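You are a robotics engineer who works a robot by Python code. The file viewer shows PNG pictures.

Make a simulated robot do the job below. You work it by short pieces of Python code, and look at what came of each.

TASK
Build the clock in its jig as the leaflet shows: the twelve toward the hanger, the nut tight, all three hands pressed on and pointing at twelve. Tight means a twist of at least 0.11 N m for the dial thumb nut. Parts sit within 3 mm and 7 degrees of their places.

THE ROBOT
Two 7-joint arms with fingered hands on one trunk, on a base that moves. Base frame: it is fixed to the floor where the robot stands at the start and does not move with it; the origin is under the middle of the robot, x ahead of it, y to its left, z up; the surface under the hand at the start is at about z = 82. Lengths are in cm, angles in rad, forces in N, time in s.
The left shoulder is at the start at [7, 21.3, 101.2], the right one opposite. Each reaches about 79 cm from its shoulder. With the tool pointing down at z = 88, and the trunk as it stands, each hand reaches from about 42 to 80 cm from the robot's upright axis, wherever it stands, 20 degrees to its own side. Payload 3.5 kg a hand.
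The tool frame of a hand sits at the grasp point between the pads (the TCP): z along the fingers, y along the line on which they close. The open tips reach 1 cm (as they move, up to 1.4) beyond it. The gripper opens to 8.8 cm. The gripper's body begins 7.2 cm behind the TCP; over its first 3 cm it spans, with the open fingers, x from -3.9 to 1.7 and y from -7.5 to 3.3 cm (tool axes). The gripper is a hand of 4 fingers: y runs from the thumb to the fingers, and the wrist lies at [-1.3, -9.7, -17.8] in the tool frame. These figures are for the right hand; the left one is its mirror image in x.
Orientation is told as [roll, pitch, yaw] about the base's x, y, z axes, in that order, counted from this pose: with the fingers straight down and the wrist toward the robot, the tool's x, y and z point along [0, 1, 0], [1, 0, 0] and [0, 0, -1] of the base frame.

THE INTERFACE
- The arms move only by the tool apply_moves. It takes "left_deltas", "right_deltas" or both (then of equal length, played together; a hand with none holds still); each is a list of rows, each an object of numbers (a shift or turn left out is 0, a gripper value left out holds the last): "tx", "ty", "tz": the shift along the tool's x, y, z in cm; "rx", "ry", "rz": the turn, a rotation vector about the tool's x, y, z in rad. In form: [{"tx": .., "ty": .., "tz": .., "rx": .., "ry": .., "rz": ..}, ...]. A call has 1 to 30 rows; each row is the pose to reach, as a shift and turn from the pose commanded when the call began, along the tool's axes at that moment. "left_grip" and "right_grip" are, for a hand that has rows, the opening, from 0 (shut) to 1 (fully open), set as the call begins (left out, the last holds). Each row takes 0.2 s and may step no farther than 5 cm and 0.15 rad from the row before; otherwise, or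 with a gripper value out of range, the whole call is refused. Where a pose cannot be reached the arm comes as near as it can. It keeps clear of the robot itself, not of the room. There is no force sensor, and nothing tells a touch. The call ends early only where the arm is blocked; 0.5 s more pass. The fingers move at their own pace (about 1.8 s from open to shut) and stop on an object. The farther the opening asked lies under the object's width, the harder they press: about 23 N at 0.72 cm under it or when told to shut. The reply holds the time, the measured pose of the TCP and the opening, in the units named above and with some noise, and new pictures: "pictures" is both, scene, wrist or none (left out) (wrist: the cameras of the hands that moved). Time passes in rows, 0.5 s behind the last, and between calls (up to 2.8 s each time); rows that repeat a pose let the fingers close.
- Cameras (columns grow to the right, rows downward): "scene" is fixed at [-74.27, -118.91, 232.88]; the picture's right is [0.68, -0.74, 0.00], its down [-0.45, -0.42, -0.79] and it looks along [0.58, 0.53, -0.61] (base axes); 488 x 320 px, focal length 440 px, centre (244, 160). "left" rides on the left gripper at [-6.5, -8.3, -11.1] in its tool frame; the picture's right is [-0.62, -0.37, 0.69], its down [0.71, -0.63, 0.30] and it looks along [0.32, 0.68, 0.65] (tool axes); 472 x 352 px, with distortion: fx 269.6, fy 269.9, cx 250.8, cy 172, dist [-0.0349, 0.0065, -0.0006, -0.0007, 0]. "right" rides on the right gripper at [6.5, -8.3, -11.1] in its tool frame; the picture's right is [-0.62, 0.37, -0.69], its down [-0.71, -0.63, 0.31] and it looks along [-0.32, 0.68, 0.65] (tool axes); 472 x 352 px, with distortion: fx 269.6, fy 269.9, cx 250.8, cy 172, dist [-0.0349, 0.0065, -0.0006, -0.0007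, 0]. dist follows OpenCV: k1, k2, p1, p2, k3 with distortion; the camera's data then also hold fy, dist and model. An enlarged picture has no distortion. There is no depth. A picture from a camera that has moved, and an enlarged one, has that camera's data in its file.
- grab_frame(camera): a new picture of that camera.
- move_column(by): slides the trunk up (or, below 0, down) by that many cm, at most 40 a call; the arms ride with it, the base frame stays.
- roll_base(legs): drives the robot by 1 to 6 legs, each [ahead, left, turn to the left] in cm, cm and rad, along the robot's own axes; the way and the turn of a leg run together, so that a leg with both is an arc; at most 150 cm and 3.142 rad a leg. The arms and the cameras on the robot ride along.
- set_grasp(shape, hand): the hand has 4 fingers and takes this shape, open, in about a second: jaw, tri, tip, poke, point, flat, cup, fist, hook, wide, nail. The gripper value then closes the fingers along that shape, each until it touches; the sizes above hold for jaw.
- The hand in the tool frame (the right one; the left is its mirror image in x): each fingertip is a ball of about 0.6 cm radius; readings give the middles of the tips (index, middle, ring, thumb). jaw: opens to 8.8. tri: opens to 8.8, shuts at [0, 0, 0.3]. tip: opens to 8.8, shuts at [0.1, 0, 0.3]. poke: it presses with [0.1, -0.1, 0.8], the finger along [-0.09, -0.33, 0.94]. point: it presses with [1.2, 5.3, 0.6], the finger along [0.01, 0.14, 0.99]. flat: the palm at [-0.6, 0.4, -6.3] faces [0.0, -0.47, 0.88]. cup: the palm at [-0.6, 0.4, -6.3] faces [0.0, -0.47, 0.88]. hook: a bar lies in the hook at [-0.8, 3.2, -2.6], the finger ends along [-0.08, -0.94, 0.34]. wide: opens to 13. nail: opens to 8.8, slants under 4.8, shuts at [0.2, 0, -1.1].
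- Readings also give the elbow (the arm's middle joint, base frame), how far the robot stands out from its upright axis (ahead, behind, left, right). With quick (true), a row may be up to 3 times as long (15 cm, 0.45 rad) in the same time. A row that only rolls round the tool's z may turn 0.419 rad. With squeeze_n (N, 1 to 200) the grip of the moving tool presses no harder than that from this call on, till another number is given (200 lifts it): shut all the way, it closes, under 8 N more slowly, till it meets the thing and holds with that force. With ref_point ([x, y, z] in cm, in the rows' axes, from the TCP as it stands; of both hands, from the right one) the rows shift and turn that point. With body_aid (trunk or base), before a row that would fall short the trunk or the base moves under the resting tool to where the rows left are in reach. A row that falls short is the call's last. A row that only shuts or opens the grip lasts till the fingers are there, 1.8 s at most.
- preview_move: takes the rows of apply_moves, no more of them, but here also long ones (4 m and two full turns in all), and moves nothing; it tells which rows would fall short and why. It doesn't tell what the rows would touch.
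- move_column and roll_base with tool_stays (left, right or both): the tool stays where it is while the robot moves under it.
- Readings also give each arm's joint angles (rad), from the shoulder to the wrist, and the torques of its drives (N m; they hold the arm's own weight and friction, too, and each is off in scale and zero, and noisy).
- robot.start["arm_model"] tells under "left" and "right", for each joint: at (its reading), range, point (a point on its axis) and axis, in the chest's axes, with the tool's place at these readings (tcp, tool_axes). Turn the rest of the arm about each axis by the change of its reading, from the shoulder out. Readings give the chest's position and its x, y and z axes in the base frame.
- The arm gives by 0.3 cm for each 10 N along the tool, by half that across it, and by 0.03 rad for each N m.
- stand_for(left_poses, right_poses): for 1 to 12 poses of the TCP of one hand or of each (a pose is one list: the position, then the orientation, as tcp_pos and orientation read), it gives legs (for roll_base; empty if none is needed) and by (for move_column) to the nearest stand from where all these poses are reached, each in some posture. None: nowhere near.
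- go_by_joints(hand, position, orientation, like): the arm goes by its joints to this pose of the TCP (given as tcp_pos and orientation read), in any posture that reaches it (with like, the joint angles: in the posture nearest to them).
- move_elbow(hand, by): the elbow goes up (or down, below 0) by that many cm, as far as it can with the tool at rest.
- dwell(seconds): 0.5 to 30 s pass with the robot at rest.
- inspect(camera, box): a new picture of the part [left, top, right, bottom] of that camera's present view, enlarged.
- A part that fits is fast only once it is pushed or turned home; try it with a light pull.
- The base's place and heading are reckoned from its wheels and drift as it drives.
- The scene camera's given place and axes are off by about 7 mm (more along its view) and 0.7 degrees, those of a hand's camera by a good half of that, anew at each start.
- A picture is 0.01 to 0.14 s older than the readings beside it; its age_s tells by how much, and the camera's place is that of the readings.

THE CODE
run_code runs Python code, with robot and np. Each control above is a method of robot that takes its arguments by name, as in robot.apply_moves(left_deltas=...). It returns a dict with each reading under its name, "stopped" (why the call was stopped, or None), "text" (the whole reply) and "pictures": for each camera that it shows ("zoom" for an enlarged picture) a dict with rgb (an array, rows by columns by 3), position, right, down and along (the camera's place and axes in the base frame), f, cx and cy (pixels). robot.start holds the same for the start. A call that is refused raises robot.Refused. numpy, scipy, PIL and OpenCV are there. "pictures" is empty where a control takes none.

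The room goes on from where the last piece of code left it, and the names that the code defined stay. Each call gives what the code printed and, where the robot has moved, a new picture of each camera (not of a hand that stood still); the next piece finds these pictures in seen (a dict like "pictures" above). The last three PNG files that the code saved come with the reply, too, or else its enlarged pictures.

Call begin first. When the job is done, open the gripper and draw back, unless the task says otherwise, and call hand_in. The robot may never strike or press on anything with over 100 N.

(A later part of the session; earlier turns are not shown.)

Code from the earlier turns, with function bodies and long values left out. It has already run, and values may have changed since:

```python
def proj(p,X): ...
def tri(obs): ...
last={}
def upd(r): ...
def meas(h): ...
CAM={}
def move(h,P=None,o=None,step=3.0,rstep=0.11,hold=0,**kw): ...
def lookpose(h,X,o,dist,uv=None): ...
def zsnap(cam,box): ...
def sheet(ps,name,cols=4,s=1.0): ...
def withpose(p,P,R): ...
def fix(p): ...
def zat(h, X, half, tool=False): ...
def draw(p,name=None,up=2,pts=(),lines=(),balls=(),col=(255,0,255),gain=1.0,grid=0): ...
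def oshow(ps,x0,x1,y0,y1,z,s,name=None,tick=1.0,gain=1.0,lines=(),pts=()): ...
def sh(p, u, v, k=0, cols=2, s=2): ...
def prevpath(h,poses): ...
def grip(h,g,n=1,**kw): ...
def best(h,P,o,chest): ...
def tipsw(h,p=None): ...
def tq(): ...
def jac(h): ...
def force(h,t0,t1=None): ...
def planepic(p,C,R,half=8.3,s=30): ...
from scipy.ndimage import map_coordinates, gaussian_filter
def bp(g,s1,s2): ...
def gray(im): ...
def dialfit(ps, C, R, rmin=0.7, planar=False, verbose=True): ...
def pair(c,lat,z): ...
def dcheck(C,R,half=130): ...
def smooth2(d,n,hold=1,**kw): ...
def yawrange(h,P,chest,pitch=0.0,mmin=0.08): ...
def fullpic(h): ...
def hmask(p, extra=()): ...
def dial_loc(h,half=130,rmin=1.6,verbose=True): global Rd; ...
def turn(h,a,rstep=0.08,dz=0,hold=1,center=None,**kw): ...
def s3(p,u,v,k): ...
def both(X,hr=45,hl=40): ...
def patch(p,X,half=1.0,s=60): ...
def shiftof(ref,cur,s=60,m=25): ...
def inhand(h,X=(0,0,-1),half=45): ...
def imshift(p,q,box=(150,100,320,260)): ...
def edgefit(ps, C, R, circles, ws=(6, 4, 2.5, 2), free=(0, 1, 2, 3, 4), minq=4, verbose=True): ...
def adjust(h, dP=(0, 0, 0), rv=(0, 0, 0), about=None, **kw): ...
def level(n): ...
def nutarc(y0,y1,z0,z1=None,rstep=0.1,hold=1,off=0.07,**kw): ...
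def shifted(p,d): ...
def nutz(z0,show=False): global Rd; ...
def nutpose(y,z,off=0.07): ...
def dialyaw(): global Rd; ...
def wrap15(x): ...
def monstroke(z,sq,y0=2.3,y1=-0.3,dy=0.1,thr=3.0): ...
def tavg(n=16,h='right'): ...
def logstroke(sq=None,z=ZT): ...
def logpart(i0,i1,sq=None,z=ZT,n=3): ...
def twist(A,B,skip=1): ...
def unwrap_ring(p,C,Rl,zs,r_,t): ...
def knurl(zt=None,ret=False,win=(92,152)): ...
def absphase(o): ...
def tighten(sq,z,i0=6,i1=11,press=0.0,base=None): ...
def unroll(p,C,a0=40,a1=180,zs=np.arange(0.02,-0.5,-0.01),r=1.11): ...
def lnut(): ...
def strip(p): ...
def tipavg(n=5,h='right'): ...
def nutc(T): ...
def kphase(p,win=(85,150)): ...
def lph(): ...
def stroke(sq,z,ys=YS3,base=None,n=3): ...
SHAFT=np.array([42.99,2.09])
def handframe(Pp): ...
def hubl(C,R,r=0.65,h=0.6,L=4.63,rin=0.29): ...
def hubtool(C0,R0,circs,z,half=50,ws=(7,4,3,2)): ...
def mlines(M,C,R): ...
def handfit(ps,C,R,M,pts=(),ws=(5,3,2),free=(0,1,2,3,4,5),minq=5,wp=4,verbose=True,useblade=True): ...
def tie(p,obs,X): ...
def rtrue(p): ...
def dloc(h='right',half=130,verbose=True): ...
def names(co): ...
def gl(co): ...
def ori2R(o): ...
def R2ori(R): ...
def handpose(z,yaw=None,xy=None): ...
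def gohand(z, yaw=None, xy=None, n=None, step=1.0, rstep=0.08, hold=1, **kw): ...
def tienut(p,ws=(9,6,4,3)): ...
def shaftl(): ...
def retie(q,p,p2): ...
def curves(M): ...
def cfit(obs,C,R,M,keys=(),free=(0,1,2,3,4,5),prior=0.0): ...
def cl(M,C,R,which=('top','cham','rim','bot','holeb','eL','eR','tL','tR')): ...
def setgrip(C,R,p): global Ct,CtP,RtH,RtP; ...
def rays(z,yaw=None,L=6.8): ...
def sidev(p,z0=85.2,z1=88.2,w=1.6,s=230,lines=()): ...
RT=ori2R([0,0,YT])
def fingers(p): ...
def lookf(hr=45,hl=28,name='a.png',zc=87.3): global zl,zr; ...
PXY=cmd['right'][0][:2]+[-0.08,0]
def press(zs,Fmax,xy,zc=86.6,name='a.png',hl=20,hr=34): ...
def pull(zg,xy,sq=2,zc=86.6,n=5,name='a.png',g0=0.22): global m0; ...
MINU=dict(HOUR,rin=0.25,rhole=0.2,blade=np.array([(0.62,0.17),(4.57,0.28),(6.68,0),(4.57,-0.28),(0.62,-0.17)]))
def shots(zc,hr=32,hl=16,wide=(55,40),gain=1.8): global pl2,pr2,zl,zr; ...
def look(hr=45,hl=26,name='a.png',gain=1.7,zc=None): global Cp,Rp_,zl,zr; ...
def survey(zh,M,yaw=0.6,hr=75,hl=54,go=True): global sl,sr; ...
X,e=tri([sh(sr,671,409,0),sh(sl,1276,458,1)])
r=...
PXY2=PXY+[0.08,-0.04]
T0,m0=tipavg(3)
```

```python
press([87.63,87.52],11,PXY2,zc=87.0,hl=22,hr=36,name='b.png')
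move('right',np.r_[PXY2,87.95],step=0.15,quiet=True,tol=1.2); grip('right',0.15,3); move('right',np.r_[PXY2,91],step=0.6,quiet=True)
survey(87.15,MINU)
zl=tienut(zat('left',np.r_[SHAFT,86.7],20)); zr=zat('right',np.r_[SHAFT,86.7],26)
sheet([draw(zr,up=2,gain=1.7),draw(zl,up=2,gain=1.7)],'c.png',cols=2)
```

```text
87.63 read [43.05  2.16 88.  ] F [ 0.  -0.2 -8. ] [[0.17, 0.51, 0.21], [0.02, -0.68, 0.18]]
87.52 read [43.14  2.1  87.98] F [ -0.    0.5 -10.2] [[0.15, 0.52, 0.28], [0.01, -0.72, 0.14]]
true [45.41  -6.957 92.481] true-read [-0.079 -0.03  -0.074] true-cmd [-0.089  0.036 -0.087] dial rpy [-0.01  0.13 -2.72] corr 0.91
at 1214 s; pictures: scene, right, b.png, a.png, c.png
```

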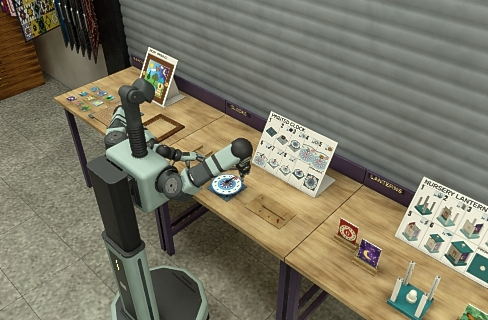

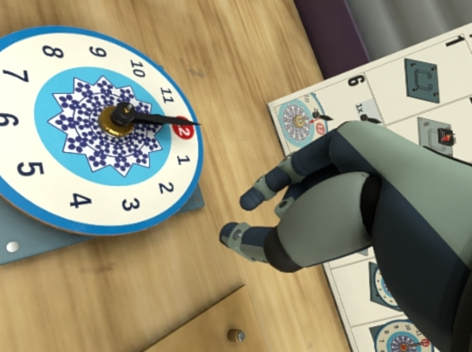

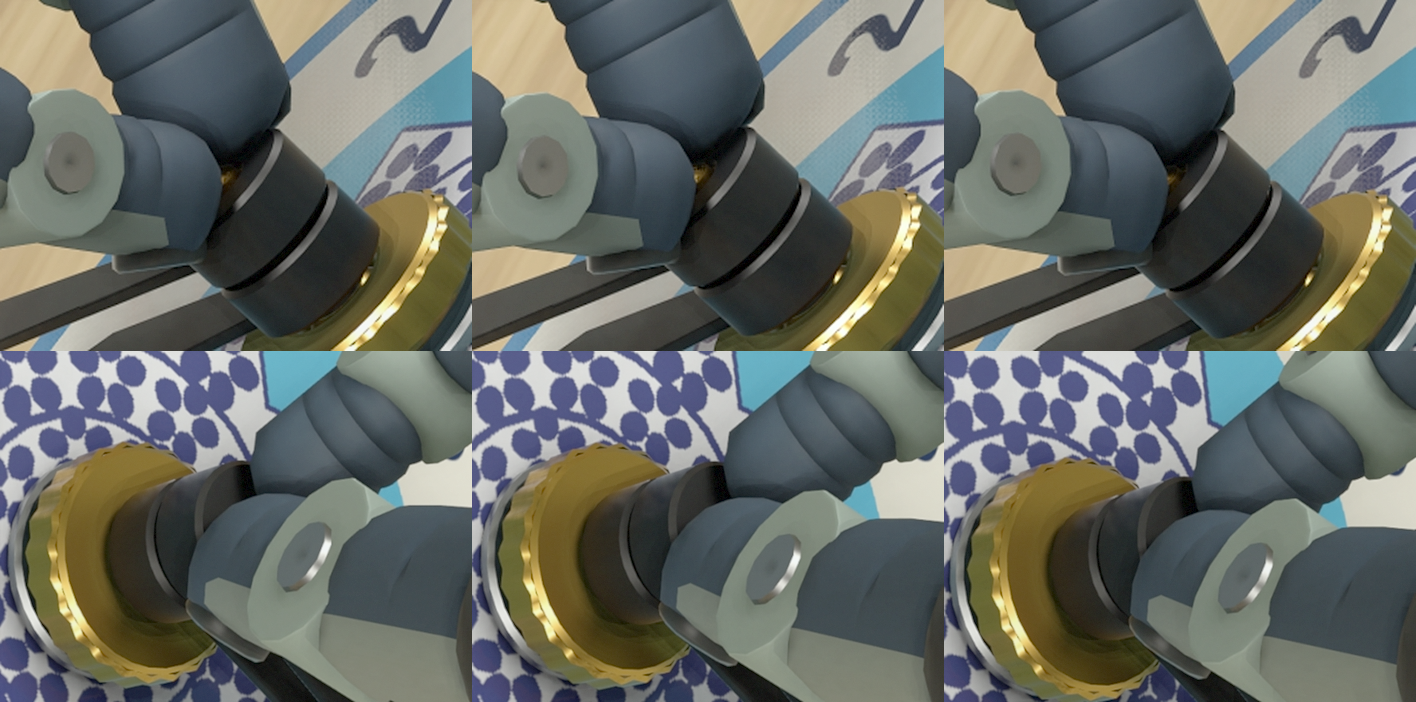

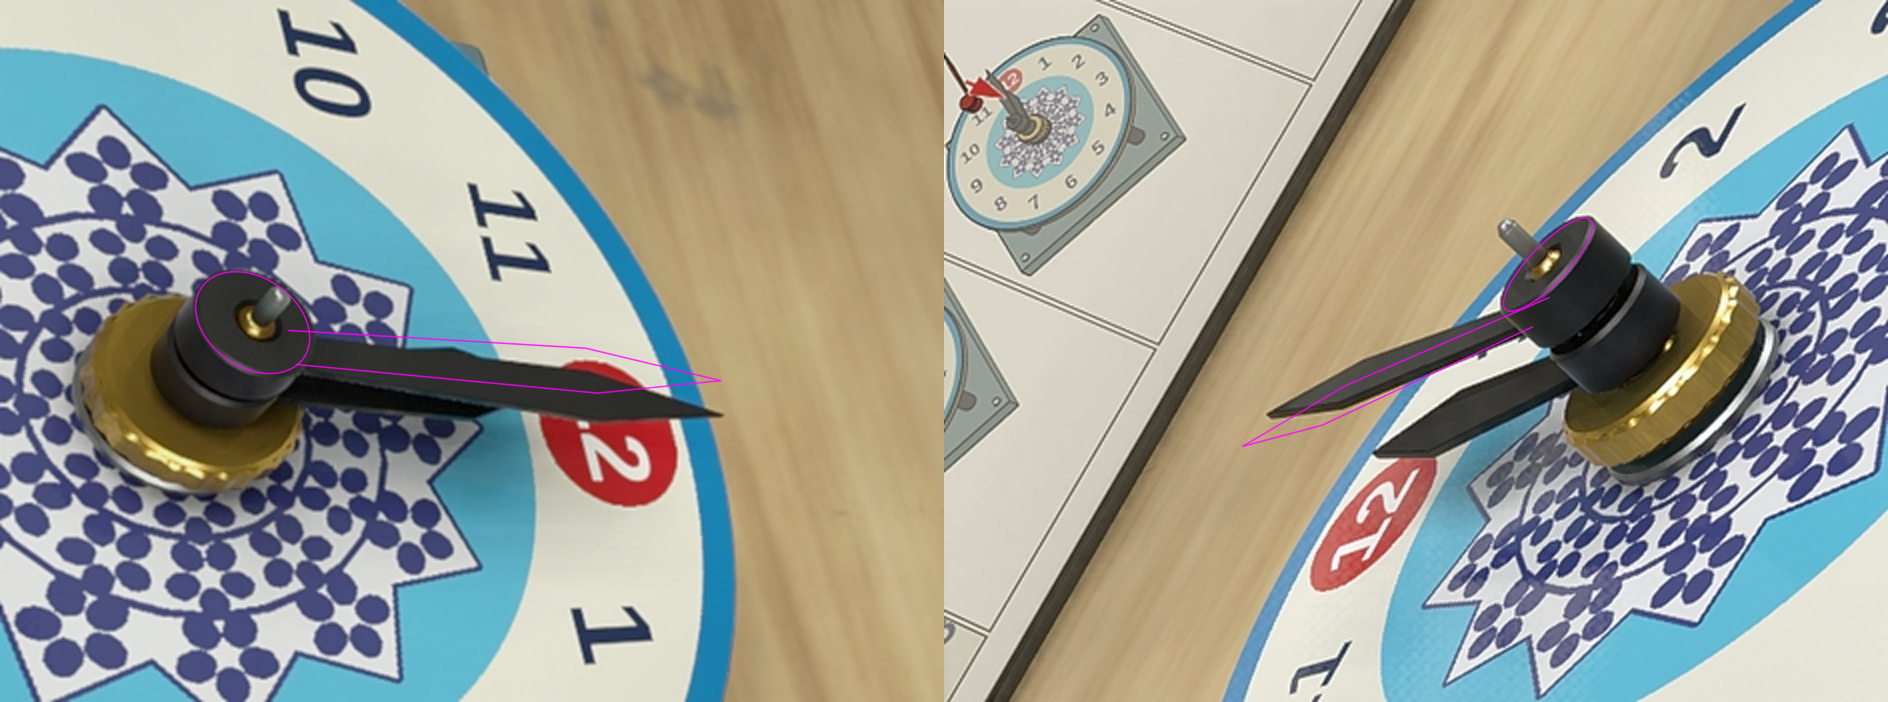

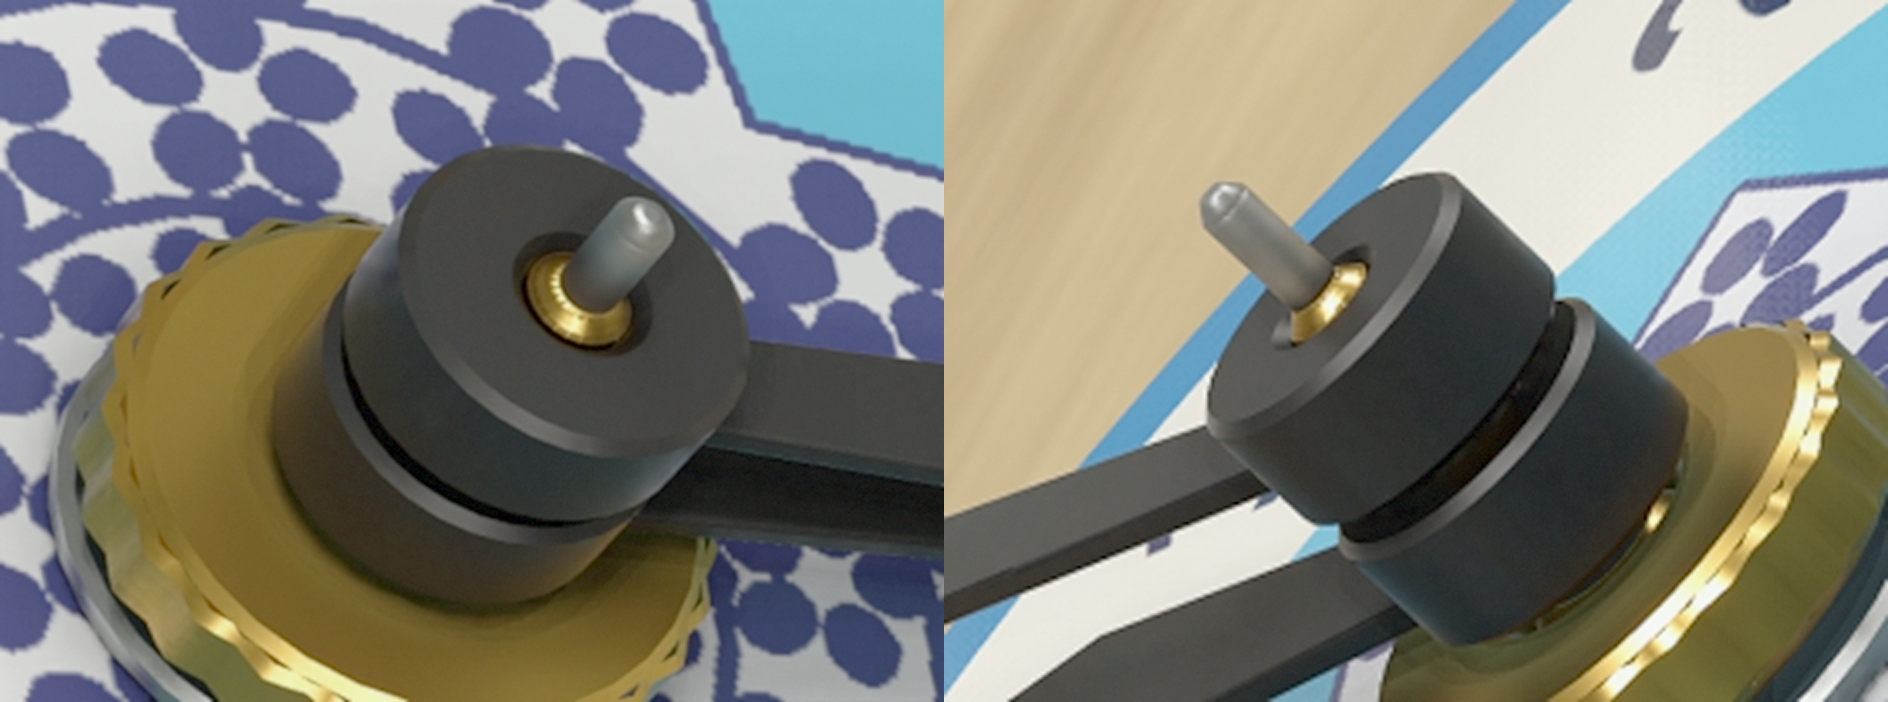

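```python
X,e=tri([sh(sr,722,414,0),sh(sl,1268,414,1)]); print('minute tip',X,e,np.degrees(np.arctan2(*(X[:2]-SHAFT)[::-1])))
print(tri([sh(sr,279,297,0),sh(sl,1505,228,1)]))
oshow(sr,41,51,-2.5,6.5,86.7,90,'a.png',gain=1.4,lines=rays(86.7,np.radians(-2.7)))
```

```text
minute tip [49.507  1.258 86.628] [0.014, 0.014] -7.271315348851776
(array([43.025,  2.083, 87.759]), [0.003, 0.003])
at 1214 s; pictures: a.png
```

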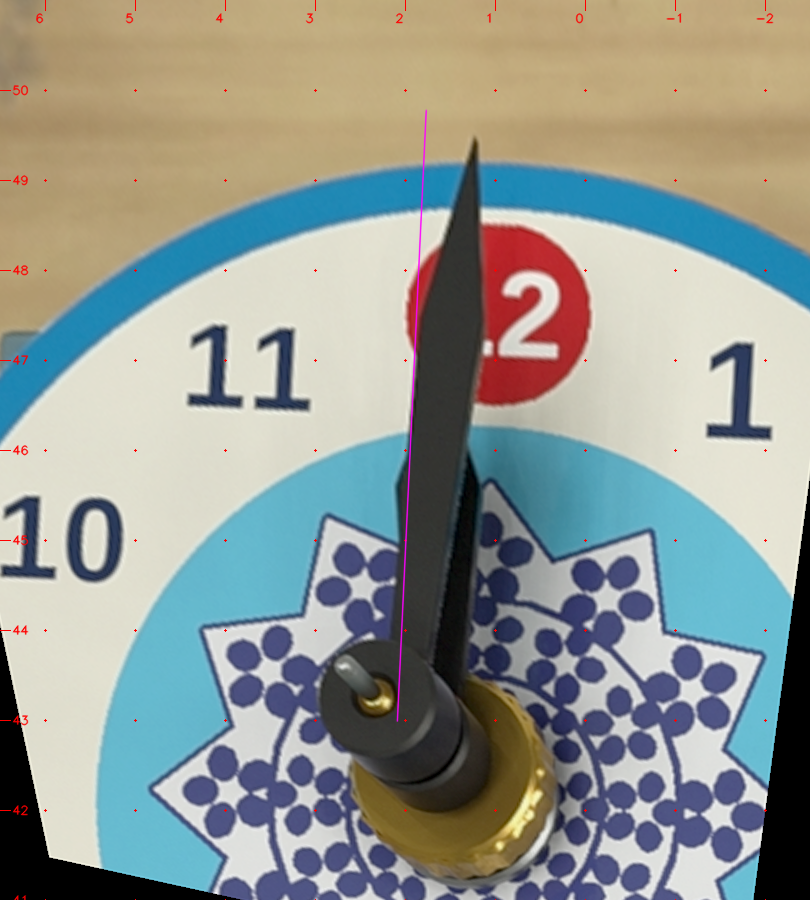

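```python
move('right',[48.6,1.5,90],RT,grip=0.22,hold=3,quiet=True); upd(robot.dwell(seconds=1)); print(last['right_fingertips'])
move('right',[48.6,1.5,86.95],step=0.7,hold=2); T0,m0=tipavg(3)
u,v=proj(withpose(dict(f=269.6,fy=269.9,cx=250.8,cy=172.0,dist=np.array([-0.0349,0.0065,-0.0006,-0.0007,0]),hand='left'),*meas('left')),np.r_[46.3,2,86.5])[0]; LB2=[round(u-48),round(v-36),round(u+48),round(v+36)]
pl=fix(zsnap('left',LB2)); pr=zat('right',np.array([46.8,1.6,86.6]),75)
sheet([draw(p,up=2,gain=1.5,balls=fingers(pr)) for p in(pr,pl)],'a.png',cols=2)
```

```text
[[-0.04, 1.54, 0.29], [-0.68, -0.39, -4.04], [-2.1, -0.62, -4.79], [-0.05, -1.63, 0.24]]
right at [48.57, 1.49, 86.75] [0.004, -0.001, 1.509] open 2.11 err [-0.03 -0.01 -0.2 ] [ 0.001  0.004 -0.011]
at 1221 s; pictures: scene, right, a.png
```

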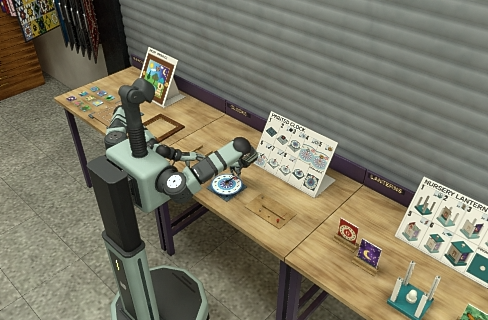

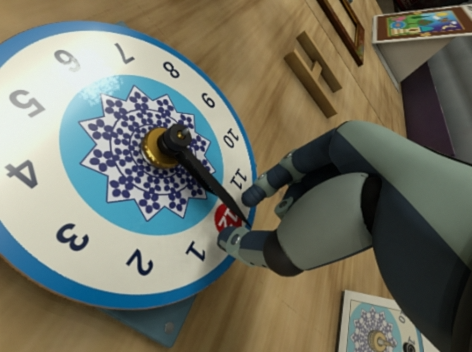

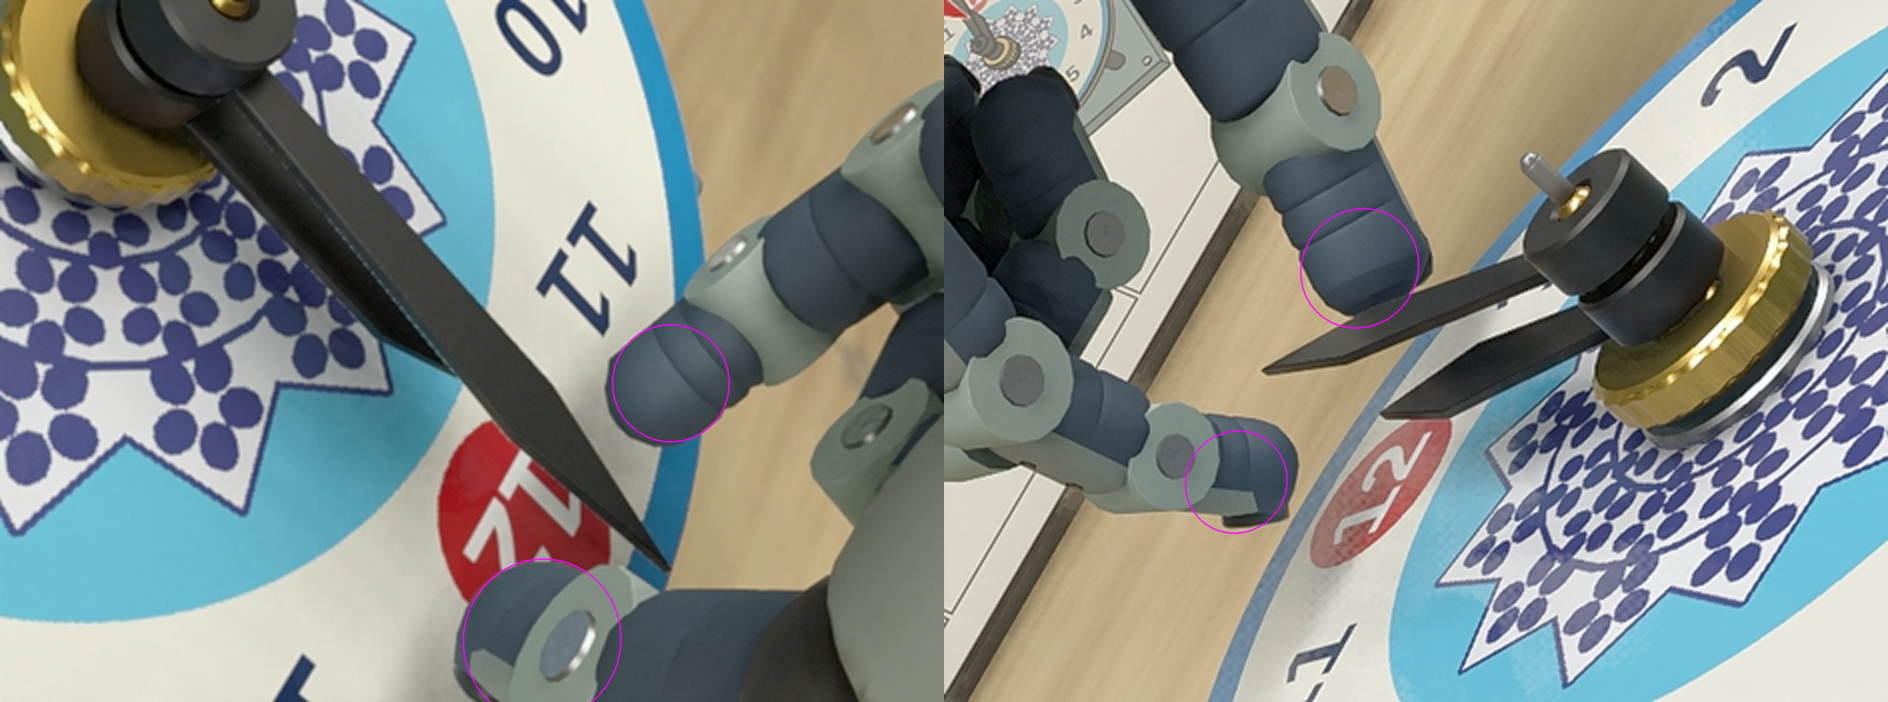

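```python
def bladeang(z=86.63,rs=np.arange(2.6,4.4,0.1)):
    P_,eu,q=dloc(verbose=False); p=zat('right',np.r_[SHAFT+[3,0],z],70); p=shifted(p,P_-p['tool'][0]); G=gaussian_filter(gray(p['rgb']),0.6); A=[]
    t=np.radians(np.arange(-12,15,0.05))
    for r_ in rs:
        uv=proj(p,np.stack([SHAFT[0]+r_*np.cos(t),SHAFT[1]+r_*np.sin(t),z+0*t],1)); g=map_coordinates(G,[uv[:,1],uv[:,0]],order=1); k=np.where((g[:-1]<95)&(g[1:]>=95))[0]
        if len(k): A.append(np.degrees(t[k[0]]-(0.21+(r_-0.62)*0.11/3.95)/r_))
    return round(float(np.median(A)),2),round(float(eu[2]),2),p
b0=bladeang(); print(b0[:2]); ims=[]
for dy in (0.55,0.7,0.82,0.94,1.06):
    move('right',[48.6,1.5+dy,86.95],step=0.15,quiet=True); T,m=tipavg(2); F=force('right',m0,m); b=bladeang(); print(dy,b[:2],'rel',round(b[0]-b[1],2),F.round(1)); ims.append(zsnap('left',LB2))
    if abs(F[1])>1.2: break
sheet([draw(b[2],up=2,gain=1.4),draw(ims[-1],up=2,gain=1.4)],'a.png',cols=2)
```

```text
(-5.75, -2.7)
0.55 (-5.9, -2.7) rel -3.2 [ 0.   0.1 -0. ]
0.7 (-5.77, -2.6) rel -3.17 [ 0.1  0.4 -0.3]
0.82 (-5.22, -2.15) rel -3.07 [ 0.1  0.4 -0.3]
0.94 (-5.2, -2.13) rel -3.07 [-0.   0.3  0. ]
1.06 (-4.65, -2.02) rel -2.63 [ 0.   1.  -0.1]
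at 1229 s; pictures: scene, right, a.png
```

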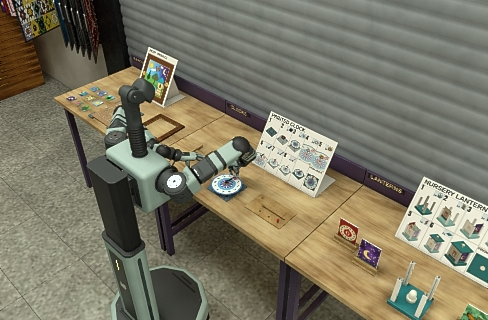

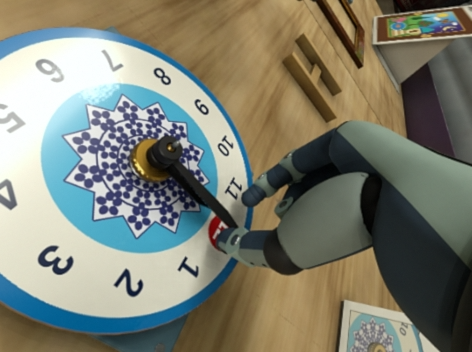

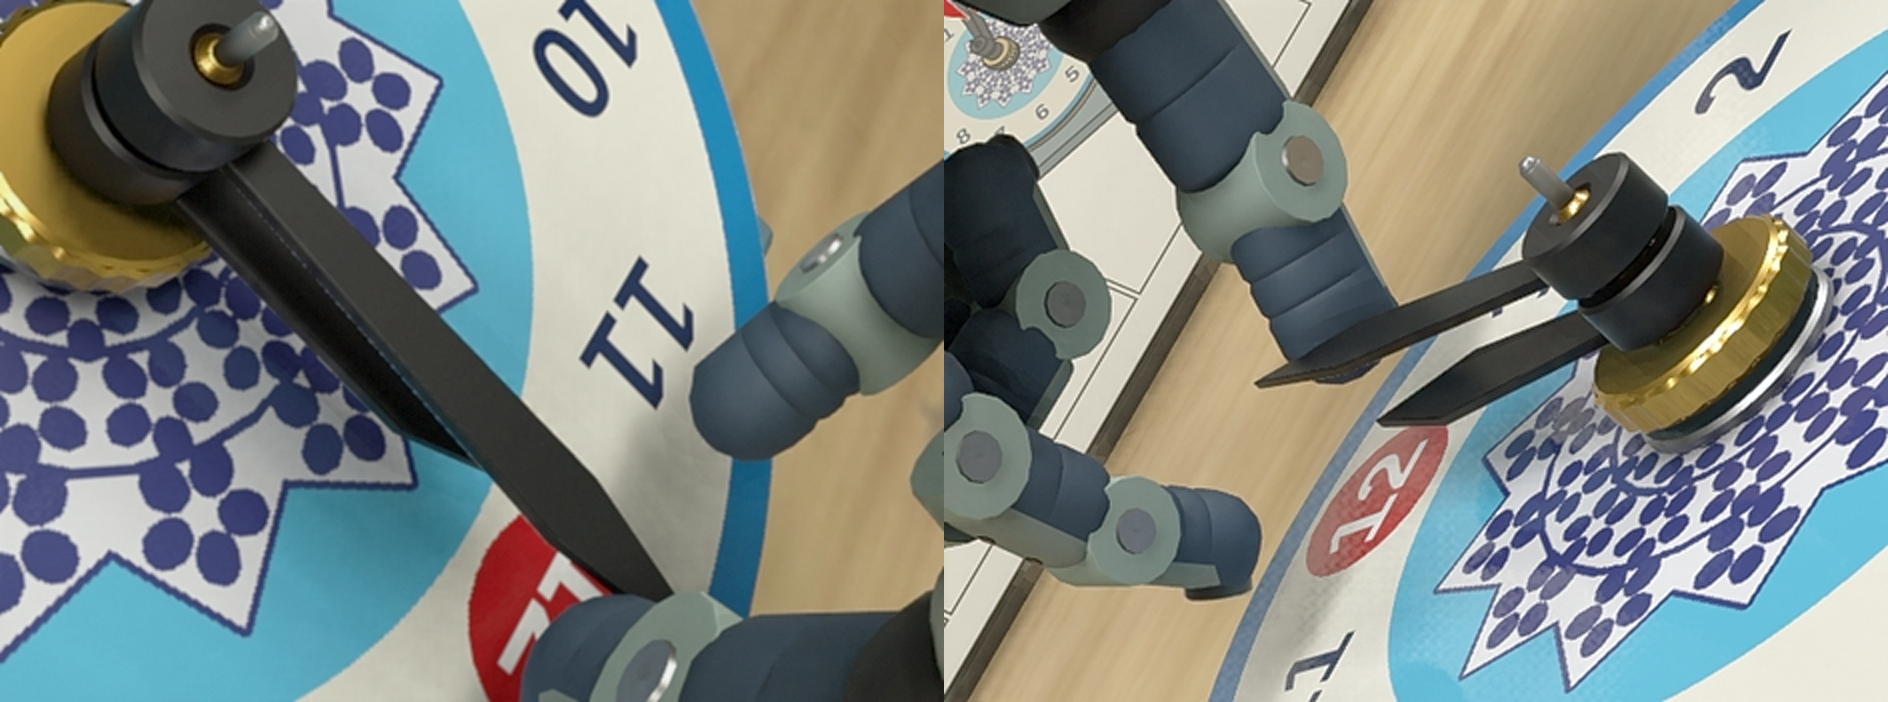

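```python
for dy in (1.16,1.26,1.36):
    move('right',[48.6,1.5+dy,86.95],step=0.15,quiet=True); T,m=tipavg(2); F=force('right',m0,m); b=bladeang(); print(dy,b[:2],'rel',round(b[0]-b[1],2),F.round(1),T[3].round(2)); ims.append(zsnap('left',LB2))
    if abs(F[1])>1.8 or b[0]-b[1]>1.0: break
move('right',[48.6,1.5+0.5,86.95],step=0.3,quiet=True); T,m=tipavg(2); b=bladeang(); print('free',b[:2],'rel',round(b[0]-b[1],2),force('right',m0,m).round(1))
sheet([draw(b[2],up=2,gain=1.4),draw(ims[-1],up=2,gain=1.4)],'a.png',cols=2)
```

```text
1.16 (-4.24, -1.99) rel -2.25 [-0.1  1.2 -0.2] [-0.   -1.64  0.29]
1.26 (-3.85, -1.88) rel -1.97 [-0.2  1.9  0.2] [-0.03 -1.7   0.28]
free (-5.1, -1.85) rel -3.25 [ 0.   0.5 -0.5]
at 1234 s; pictures: scene, right, a.png
```

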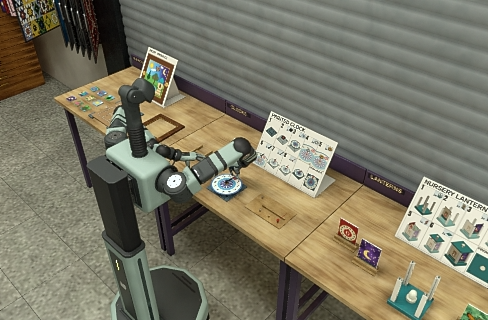

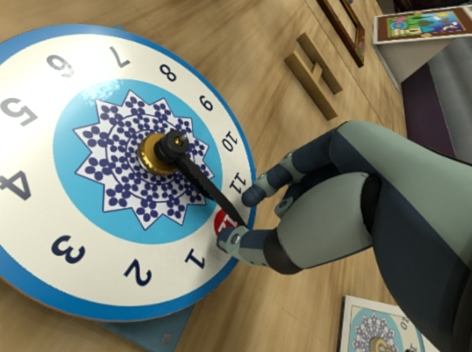

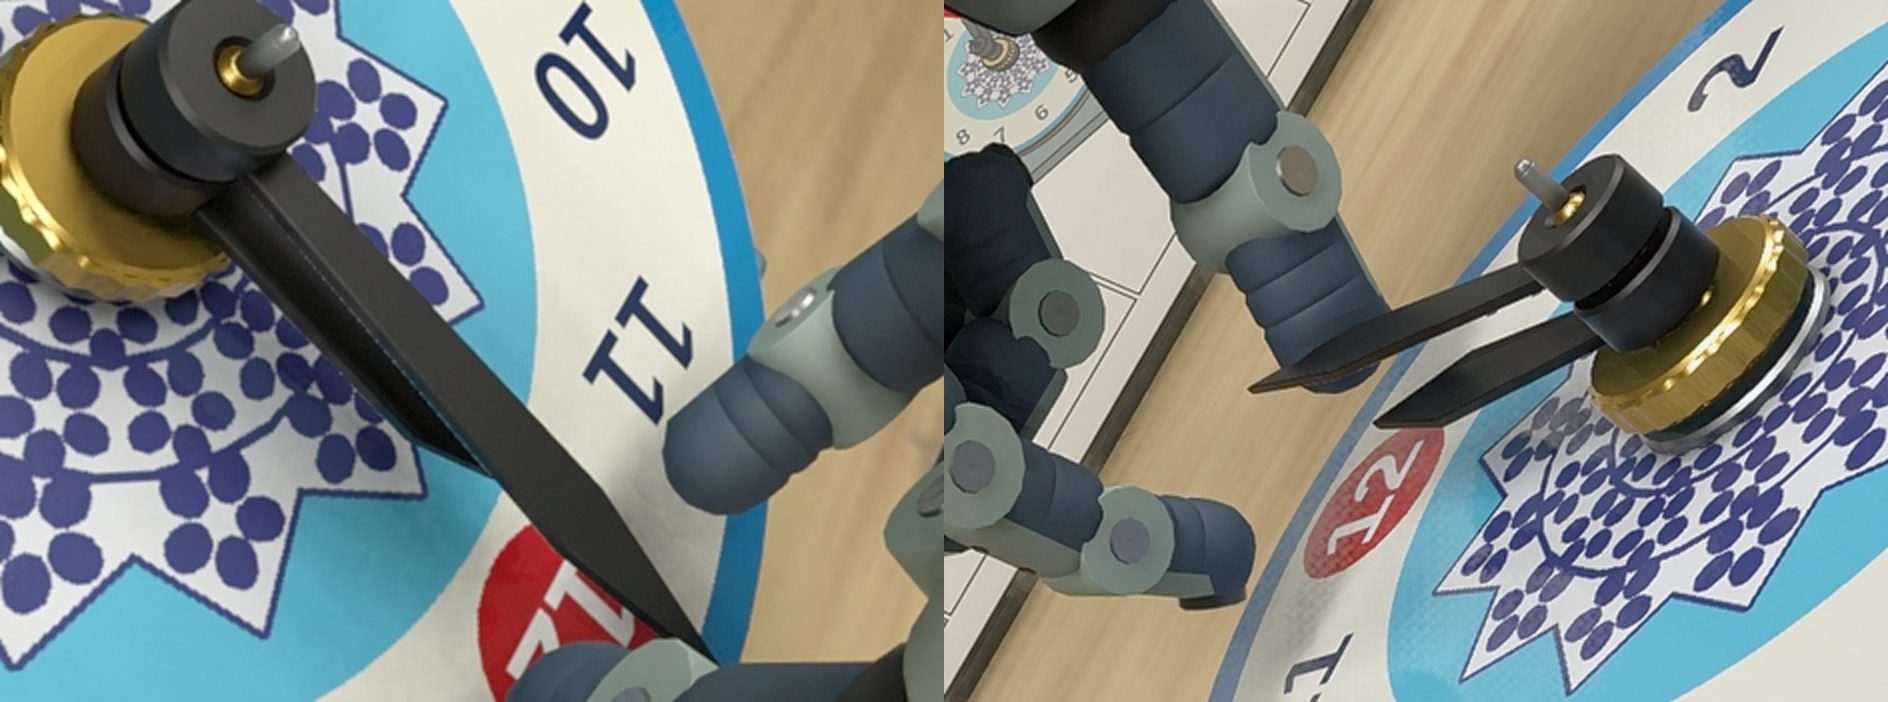

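```python
move('right',[48.6,2.0,91],step=1.0,quiet=True)
VJ=[]
for yaw,pitch in ((0.0,0.0),(1.2,0.0),(-0.5,0.35)):
    o_=[0,pitch,yaw]; P_=lookpose('right',np.r_[SHAFT,84],o_,36,uv=(135,140)); print(P_)
    if not prevpath('right',[(P_,o_)]): continue
    move('right',P_,o_,step=2.5,hold=2,quiet=True); upd(robot.dwell(seconds=0.5))
    p=zat('right',np.r_[SHAFT,84],115); P2,eu,q=dloc(half=90); VJ.append((shifted(p,P2-p['tool'][0]),eu))
sheet([oshow(p,32,54,-9,13,82.8,40,gain=1.2,tick=2) for p,eu in VJ],'a.png',cols=2)
```

```text
[ 31.661  -5.391 102.839]
right hand would fall short: row 1 (row 1: joint 4 at its end (1 is at the shoulder); short by 5.0 cm and 0.349 rad; the last pose is in reach with the trunk moved by -10.0 cm; with body_aid the robot looks for a place from which the rows are in reach)
[ 45.857 -11.18  102.839]
every row is in reach
true [ 45.781 -11.19  102.708] true-read [0.048 0.019 0.065] true-cmd [-0.076 -0.01  -0.131] dial rpy [-0.13  0.14 -1.83] corr 0.91
[ 35.733  -2.47  105.582]
every row is in reach
true [ 35.785  -2.453 105.404] true-read [ 0.101 -0.146  0.075] true-cmd [ 0.052  0.017 -0.177] dial rpy [-0.06  0.05 -1.87] corr 0.93
at 1242 s; pictures: scene, right, a.png
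```

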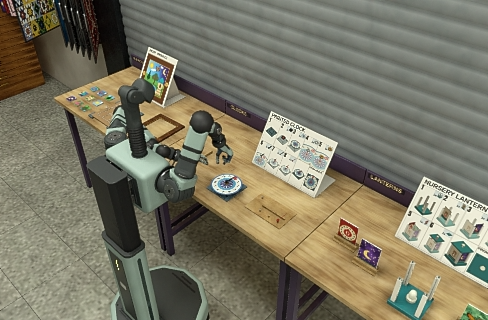

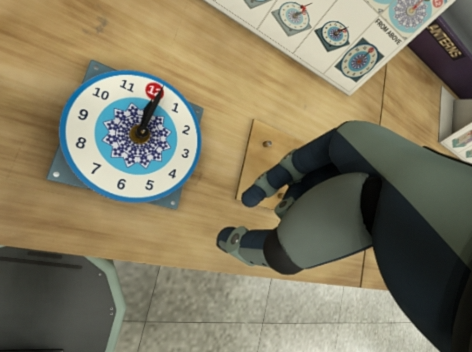

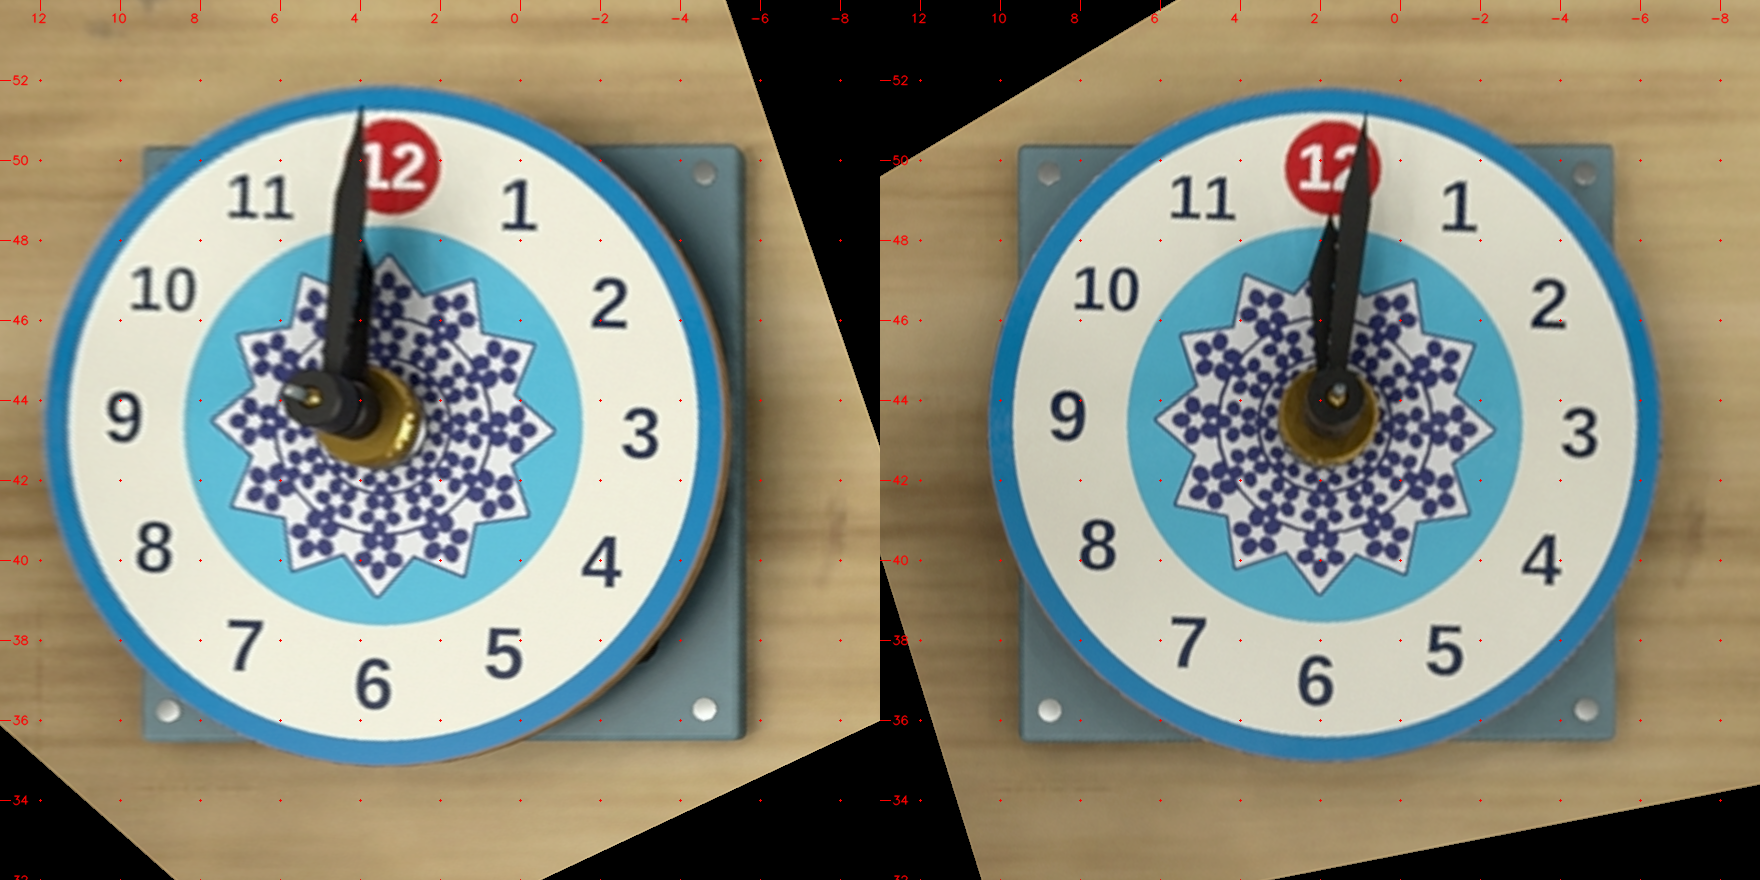

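```python
move('right',[45,-8,97],[0,0,0.8],step=2.5,quiet=True)
move('left',[39,19,93],[0,-0.3,-0.7],step=1.5,rstep=0.06,quiet=True)
upd(robot.set_grasp(shape='point',hand='left')); upd(robot.dwell(seconds=1)); print(last['left_fingertips'],last['left_opening'])
RL=ori2R([0,-0.22,-0.75]); TL=np.array(last['left_fingertips'])
for r_ in (2.1,):
    tipw=np.r_[SHAFT+r_*np.array([np.cos(np.radians(140)),np.sin(np.radians(140))]),84.83+0.6]; PL=tipw-RL@TL[0]; print(PL,(PL+TL@RL.T).round(1),PL+RL@CAM['left'][0])
prevpath('left',[(PL+[0,6,5],RL),(PL+[0,0,4],RL),(PL,RL),(PL-[0,0,1],RL)])
p=fullpic('right'); q=fullpic('left'); sheet([draw(p,up=2),draw(q,up=2)],'a.png',cols=2)
```

```text
[[-1.04, 5.02, 0.2], [0.77, -0.58, -4.83], [2.14, -0.8, -5.17], [-1.44, 2.55, -2.27]] 0.0
[38.474  7.57  84.53 ] [[41.4  3.4 85.4]
 [37.8  9.2 89.1]
 [38.5 10.4 89.4]
 [39.   5.2 87.3]] [26.319  9.887 93.526]
every row is in reach
at 1249 s; pictures: scene, right, left, a.png
```

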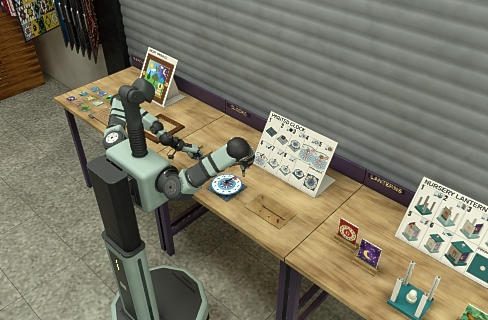

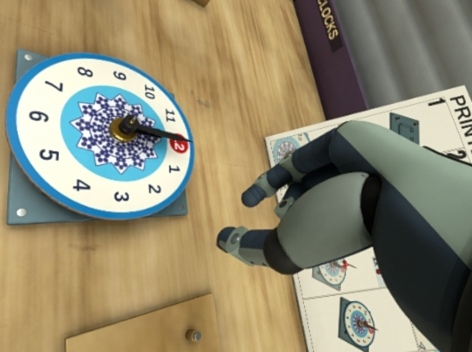

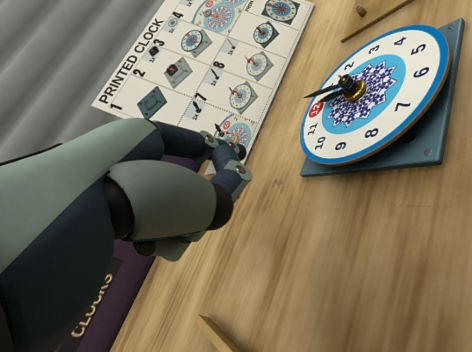

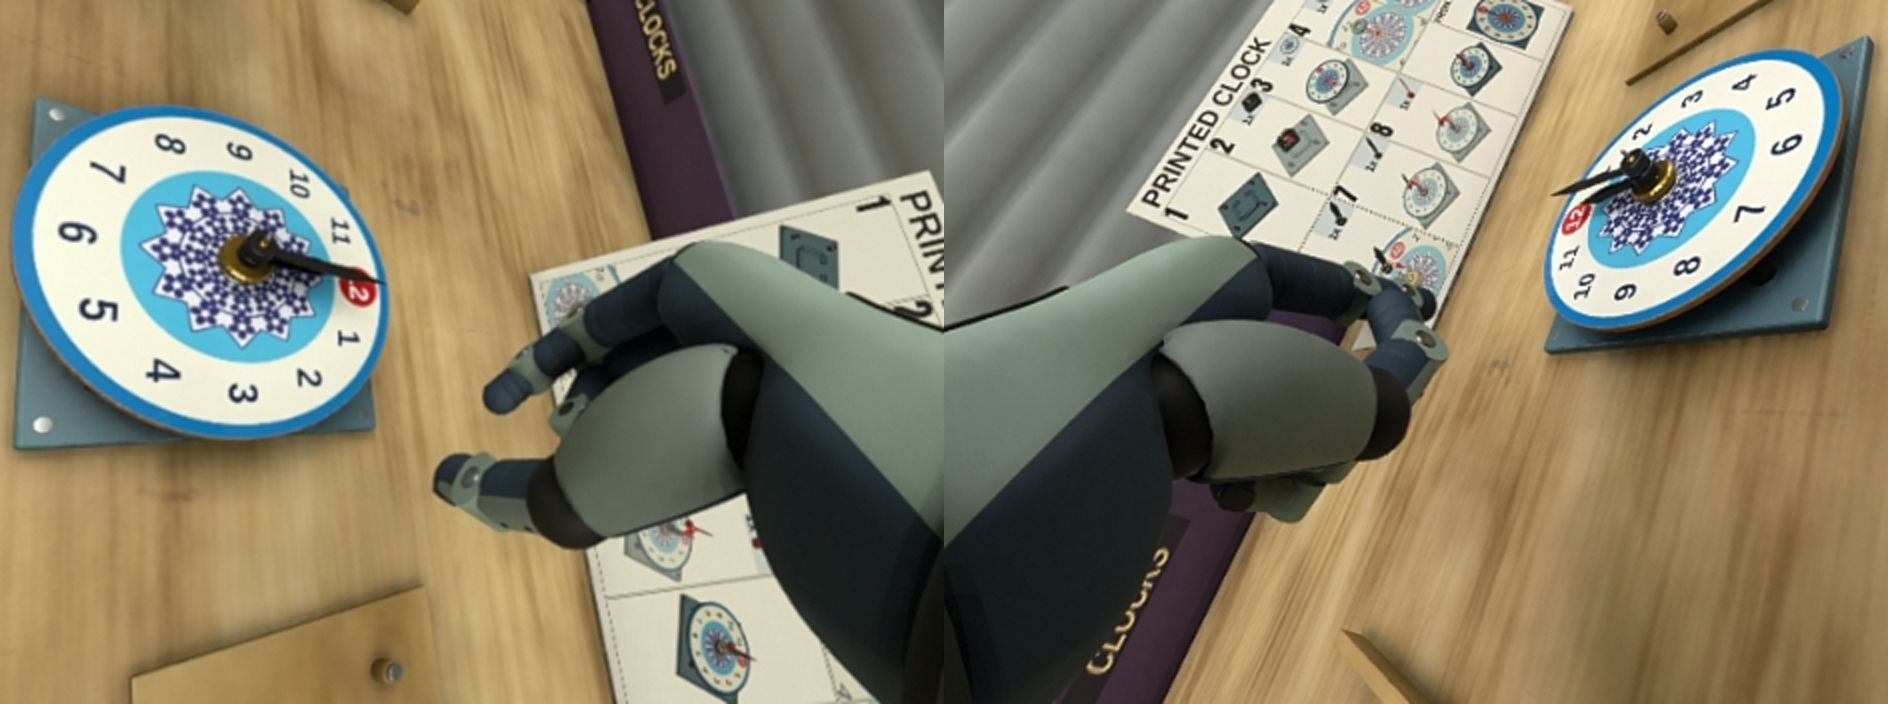

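```python
move('right',[47,-9,93],[0,0,0.5],step=2.5,quiet=True)
move('left',PL+[-1,4,5],RL,step=1.5,rstep=0.06,quiet=True); move('left',PL+[-0.4,0.4,4],step=1.5,quiet=True); move('left',PL+[0,0,1.0],step=0.8,hold=2); upd(robot.dwell(seconds=0.5))
p=zat('right',np.r_[40,6,87],100); q=zat('left',np.r_[SHAFT,86.3],60); T=tipsw('left'); print(T.round(2))
sheet([draw(p,up=2,gain=1.3,balls=[(T[0],0.58)]),draw(q,up=2,gain=1.3)],'a.png',cols=2)
```

```text
left at [38.4, 7.46, 85.59] [-0.001, -0.22, -0.749] open 0.0 err [-0.074 -0.11   0.06 ] [-0.001  0.001  0.001]
[[41.29  3.34 86.49]
 [37.72  9.14 90.18]
 [38.44 10.34 90.46]
 [38.86  5.06 88.36]]
at 1255 s; pictures: scene, right, left, a.png
```

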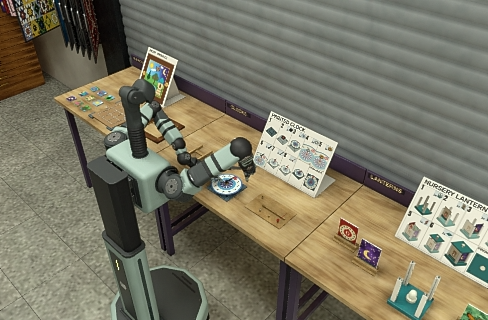

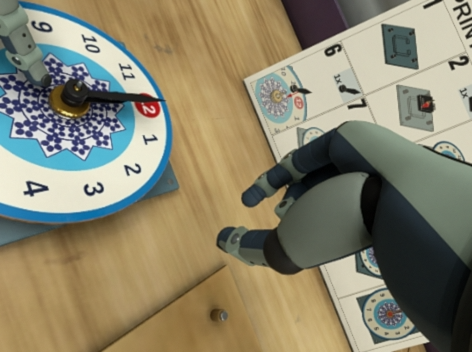

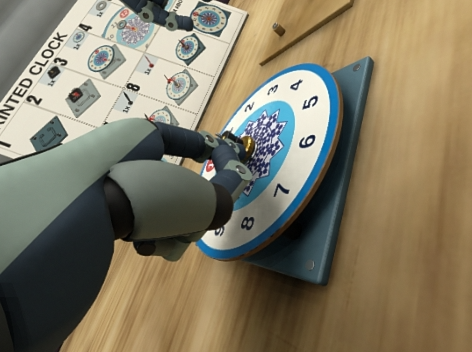

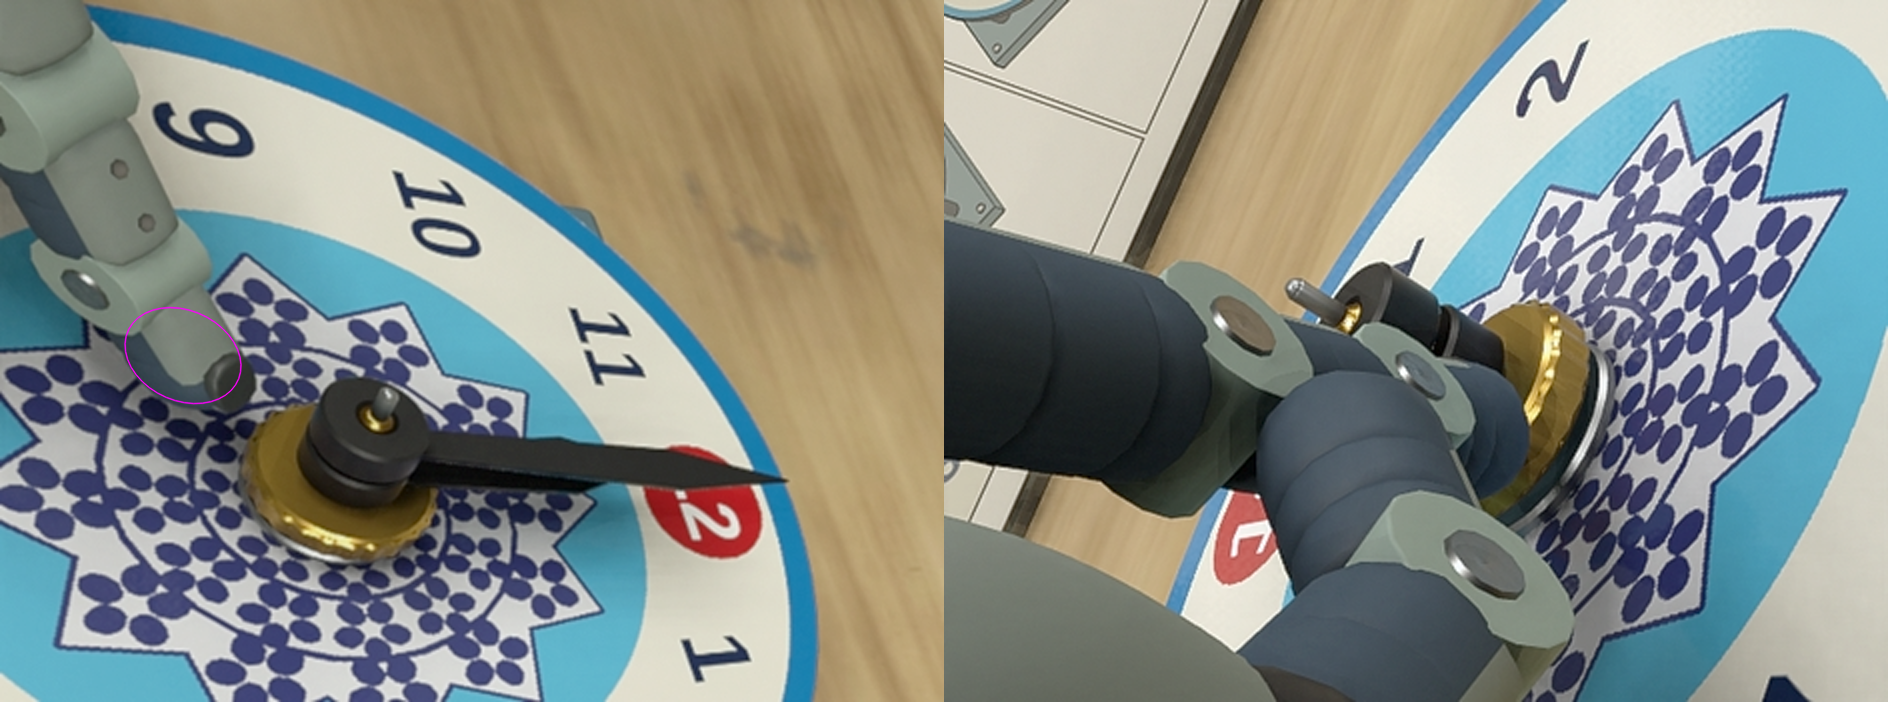

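```python
PL2=PL+0.2*np.array([np.cos(np.radians(140)),np.sin(np.radians(140)),0])
move('left',PL2+[0,0,0.4],step=0.3,hold=1,quiet=True); TL0,mL0=tipavg(3,'left')
for dz in np.arange(0.2,-0.7,-0.12):
    move('left',PL2+[0,0,dz],quiet=True); T,m=tipavg(2,'left'); F=force('left',mL0,m); print(round(dz,2),F.round(1),T[0].round(2))
    if F[2]<-5: break
dzL=dz
p=zat('right',np.r_[41.5,4,86.5],80); q=zat('left',np.r_[SHAFT,86.3],60)
sheet([draw(p,up=2,gain=1.3),draw(q,up=2,gain=1.3)],'a.png',cols=2)
```

```text
0.2 [-0.2  0.4  0.9] [-1.04  5.02  0.2 ]
0.08 [ 0.2 -0.1  0. ] [-1.04  5.02  0.2 ]
-0.04 [ 0.1 -0.  -0.1] [-1.04  5.02  0.2 ]
-0.16 [-0.9  1.   1.3] [-1.14  5.24  0.12]
-0.28 [-0.1 -0.1  0.2] [-1.2   5.33  0.04]
-0.4 [0.  0.2 0. ] [-1.2   5.33  0.04]
-0.52 [-0.3  0.5 -0.8] [-1.17  5.3   0.07]
-0.64 [ 0.2 -0.7 -2.9] [-1.16  5.3   0.03]
at 1271 s; pictures: scene, left, a.png
```

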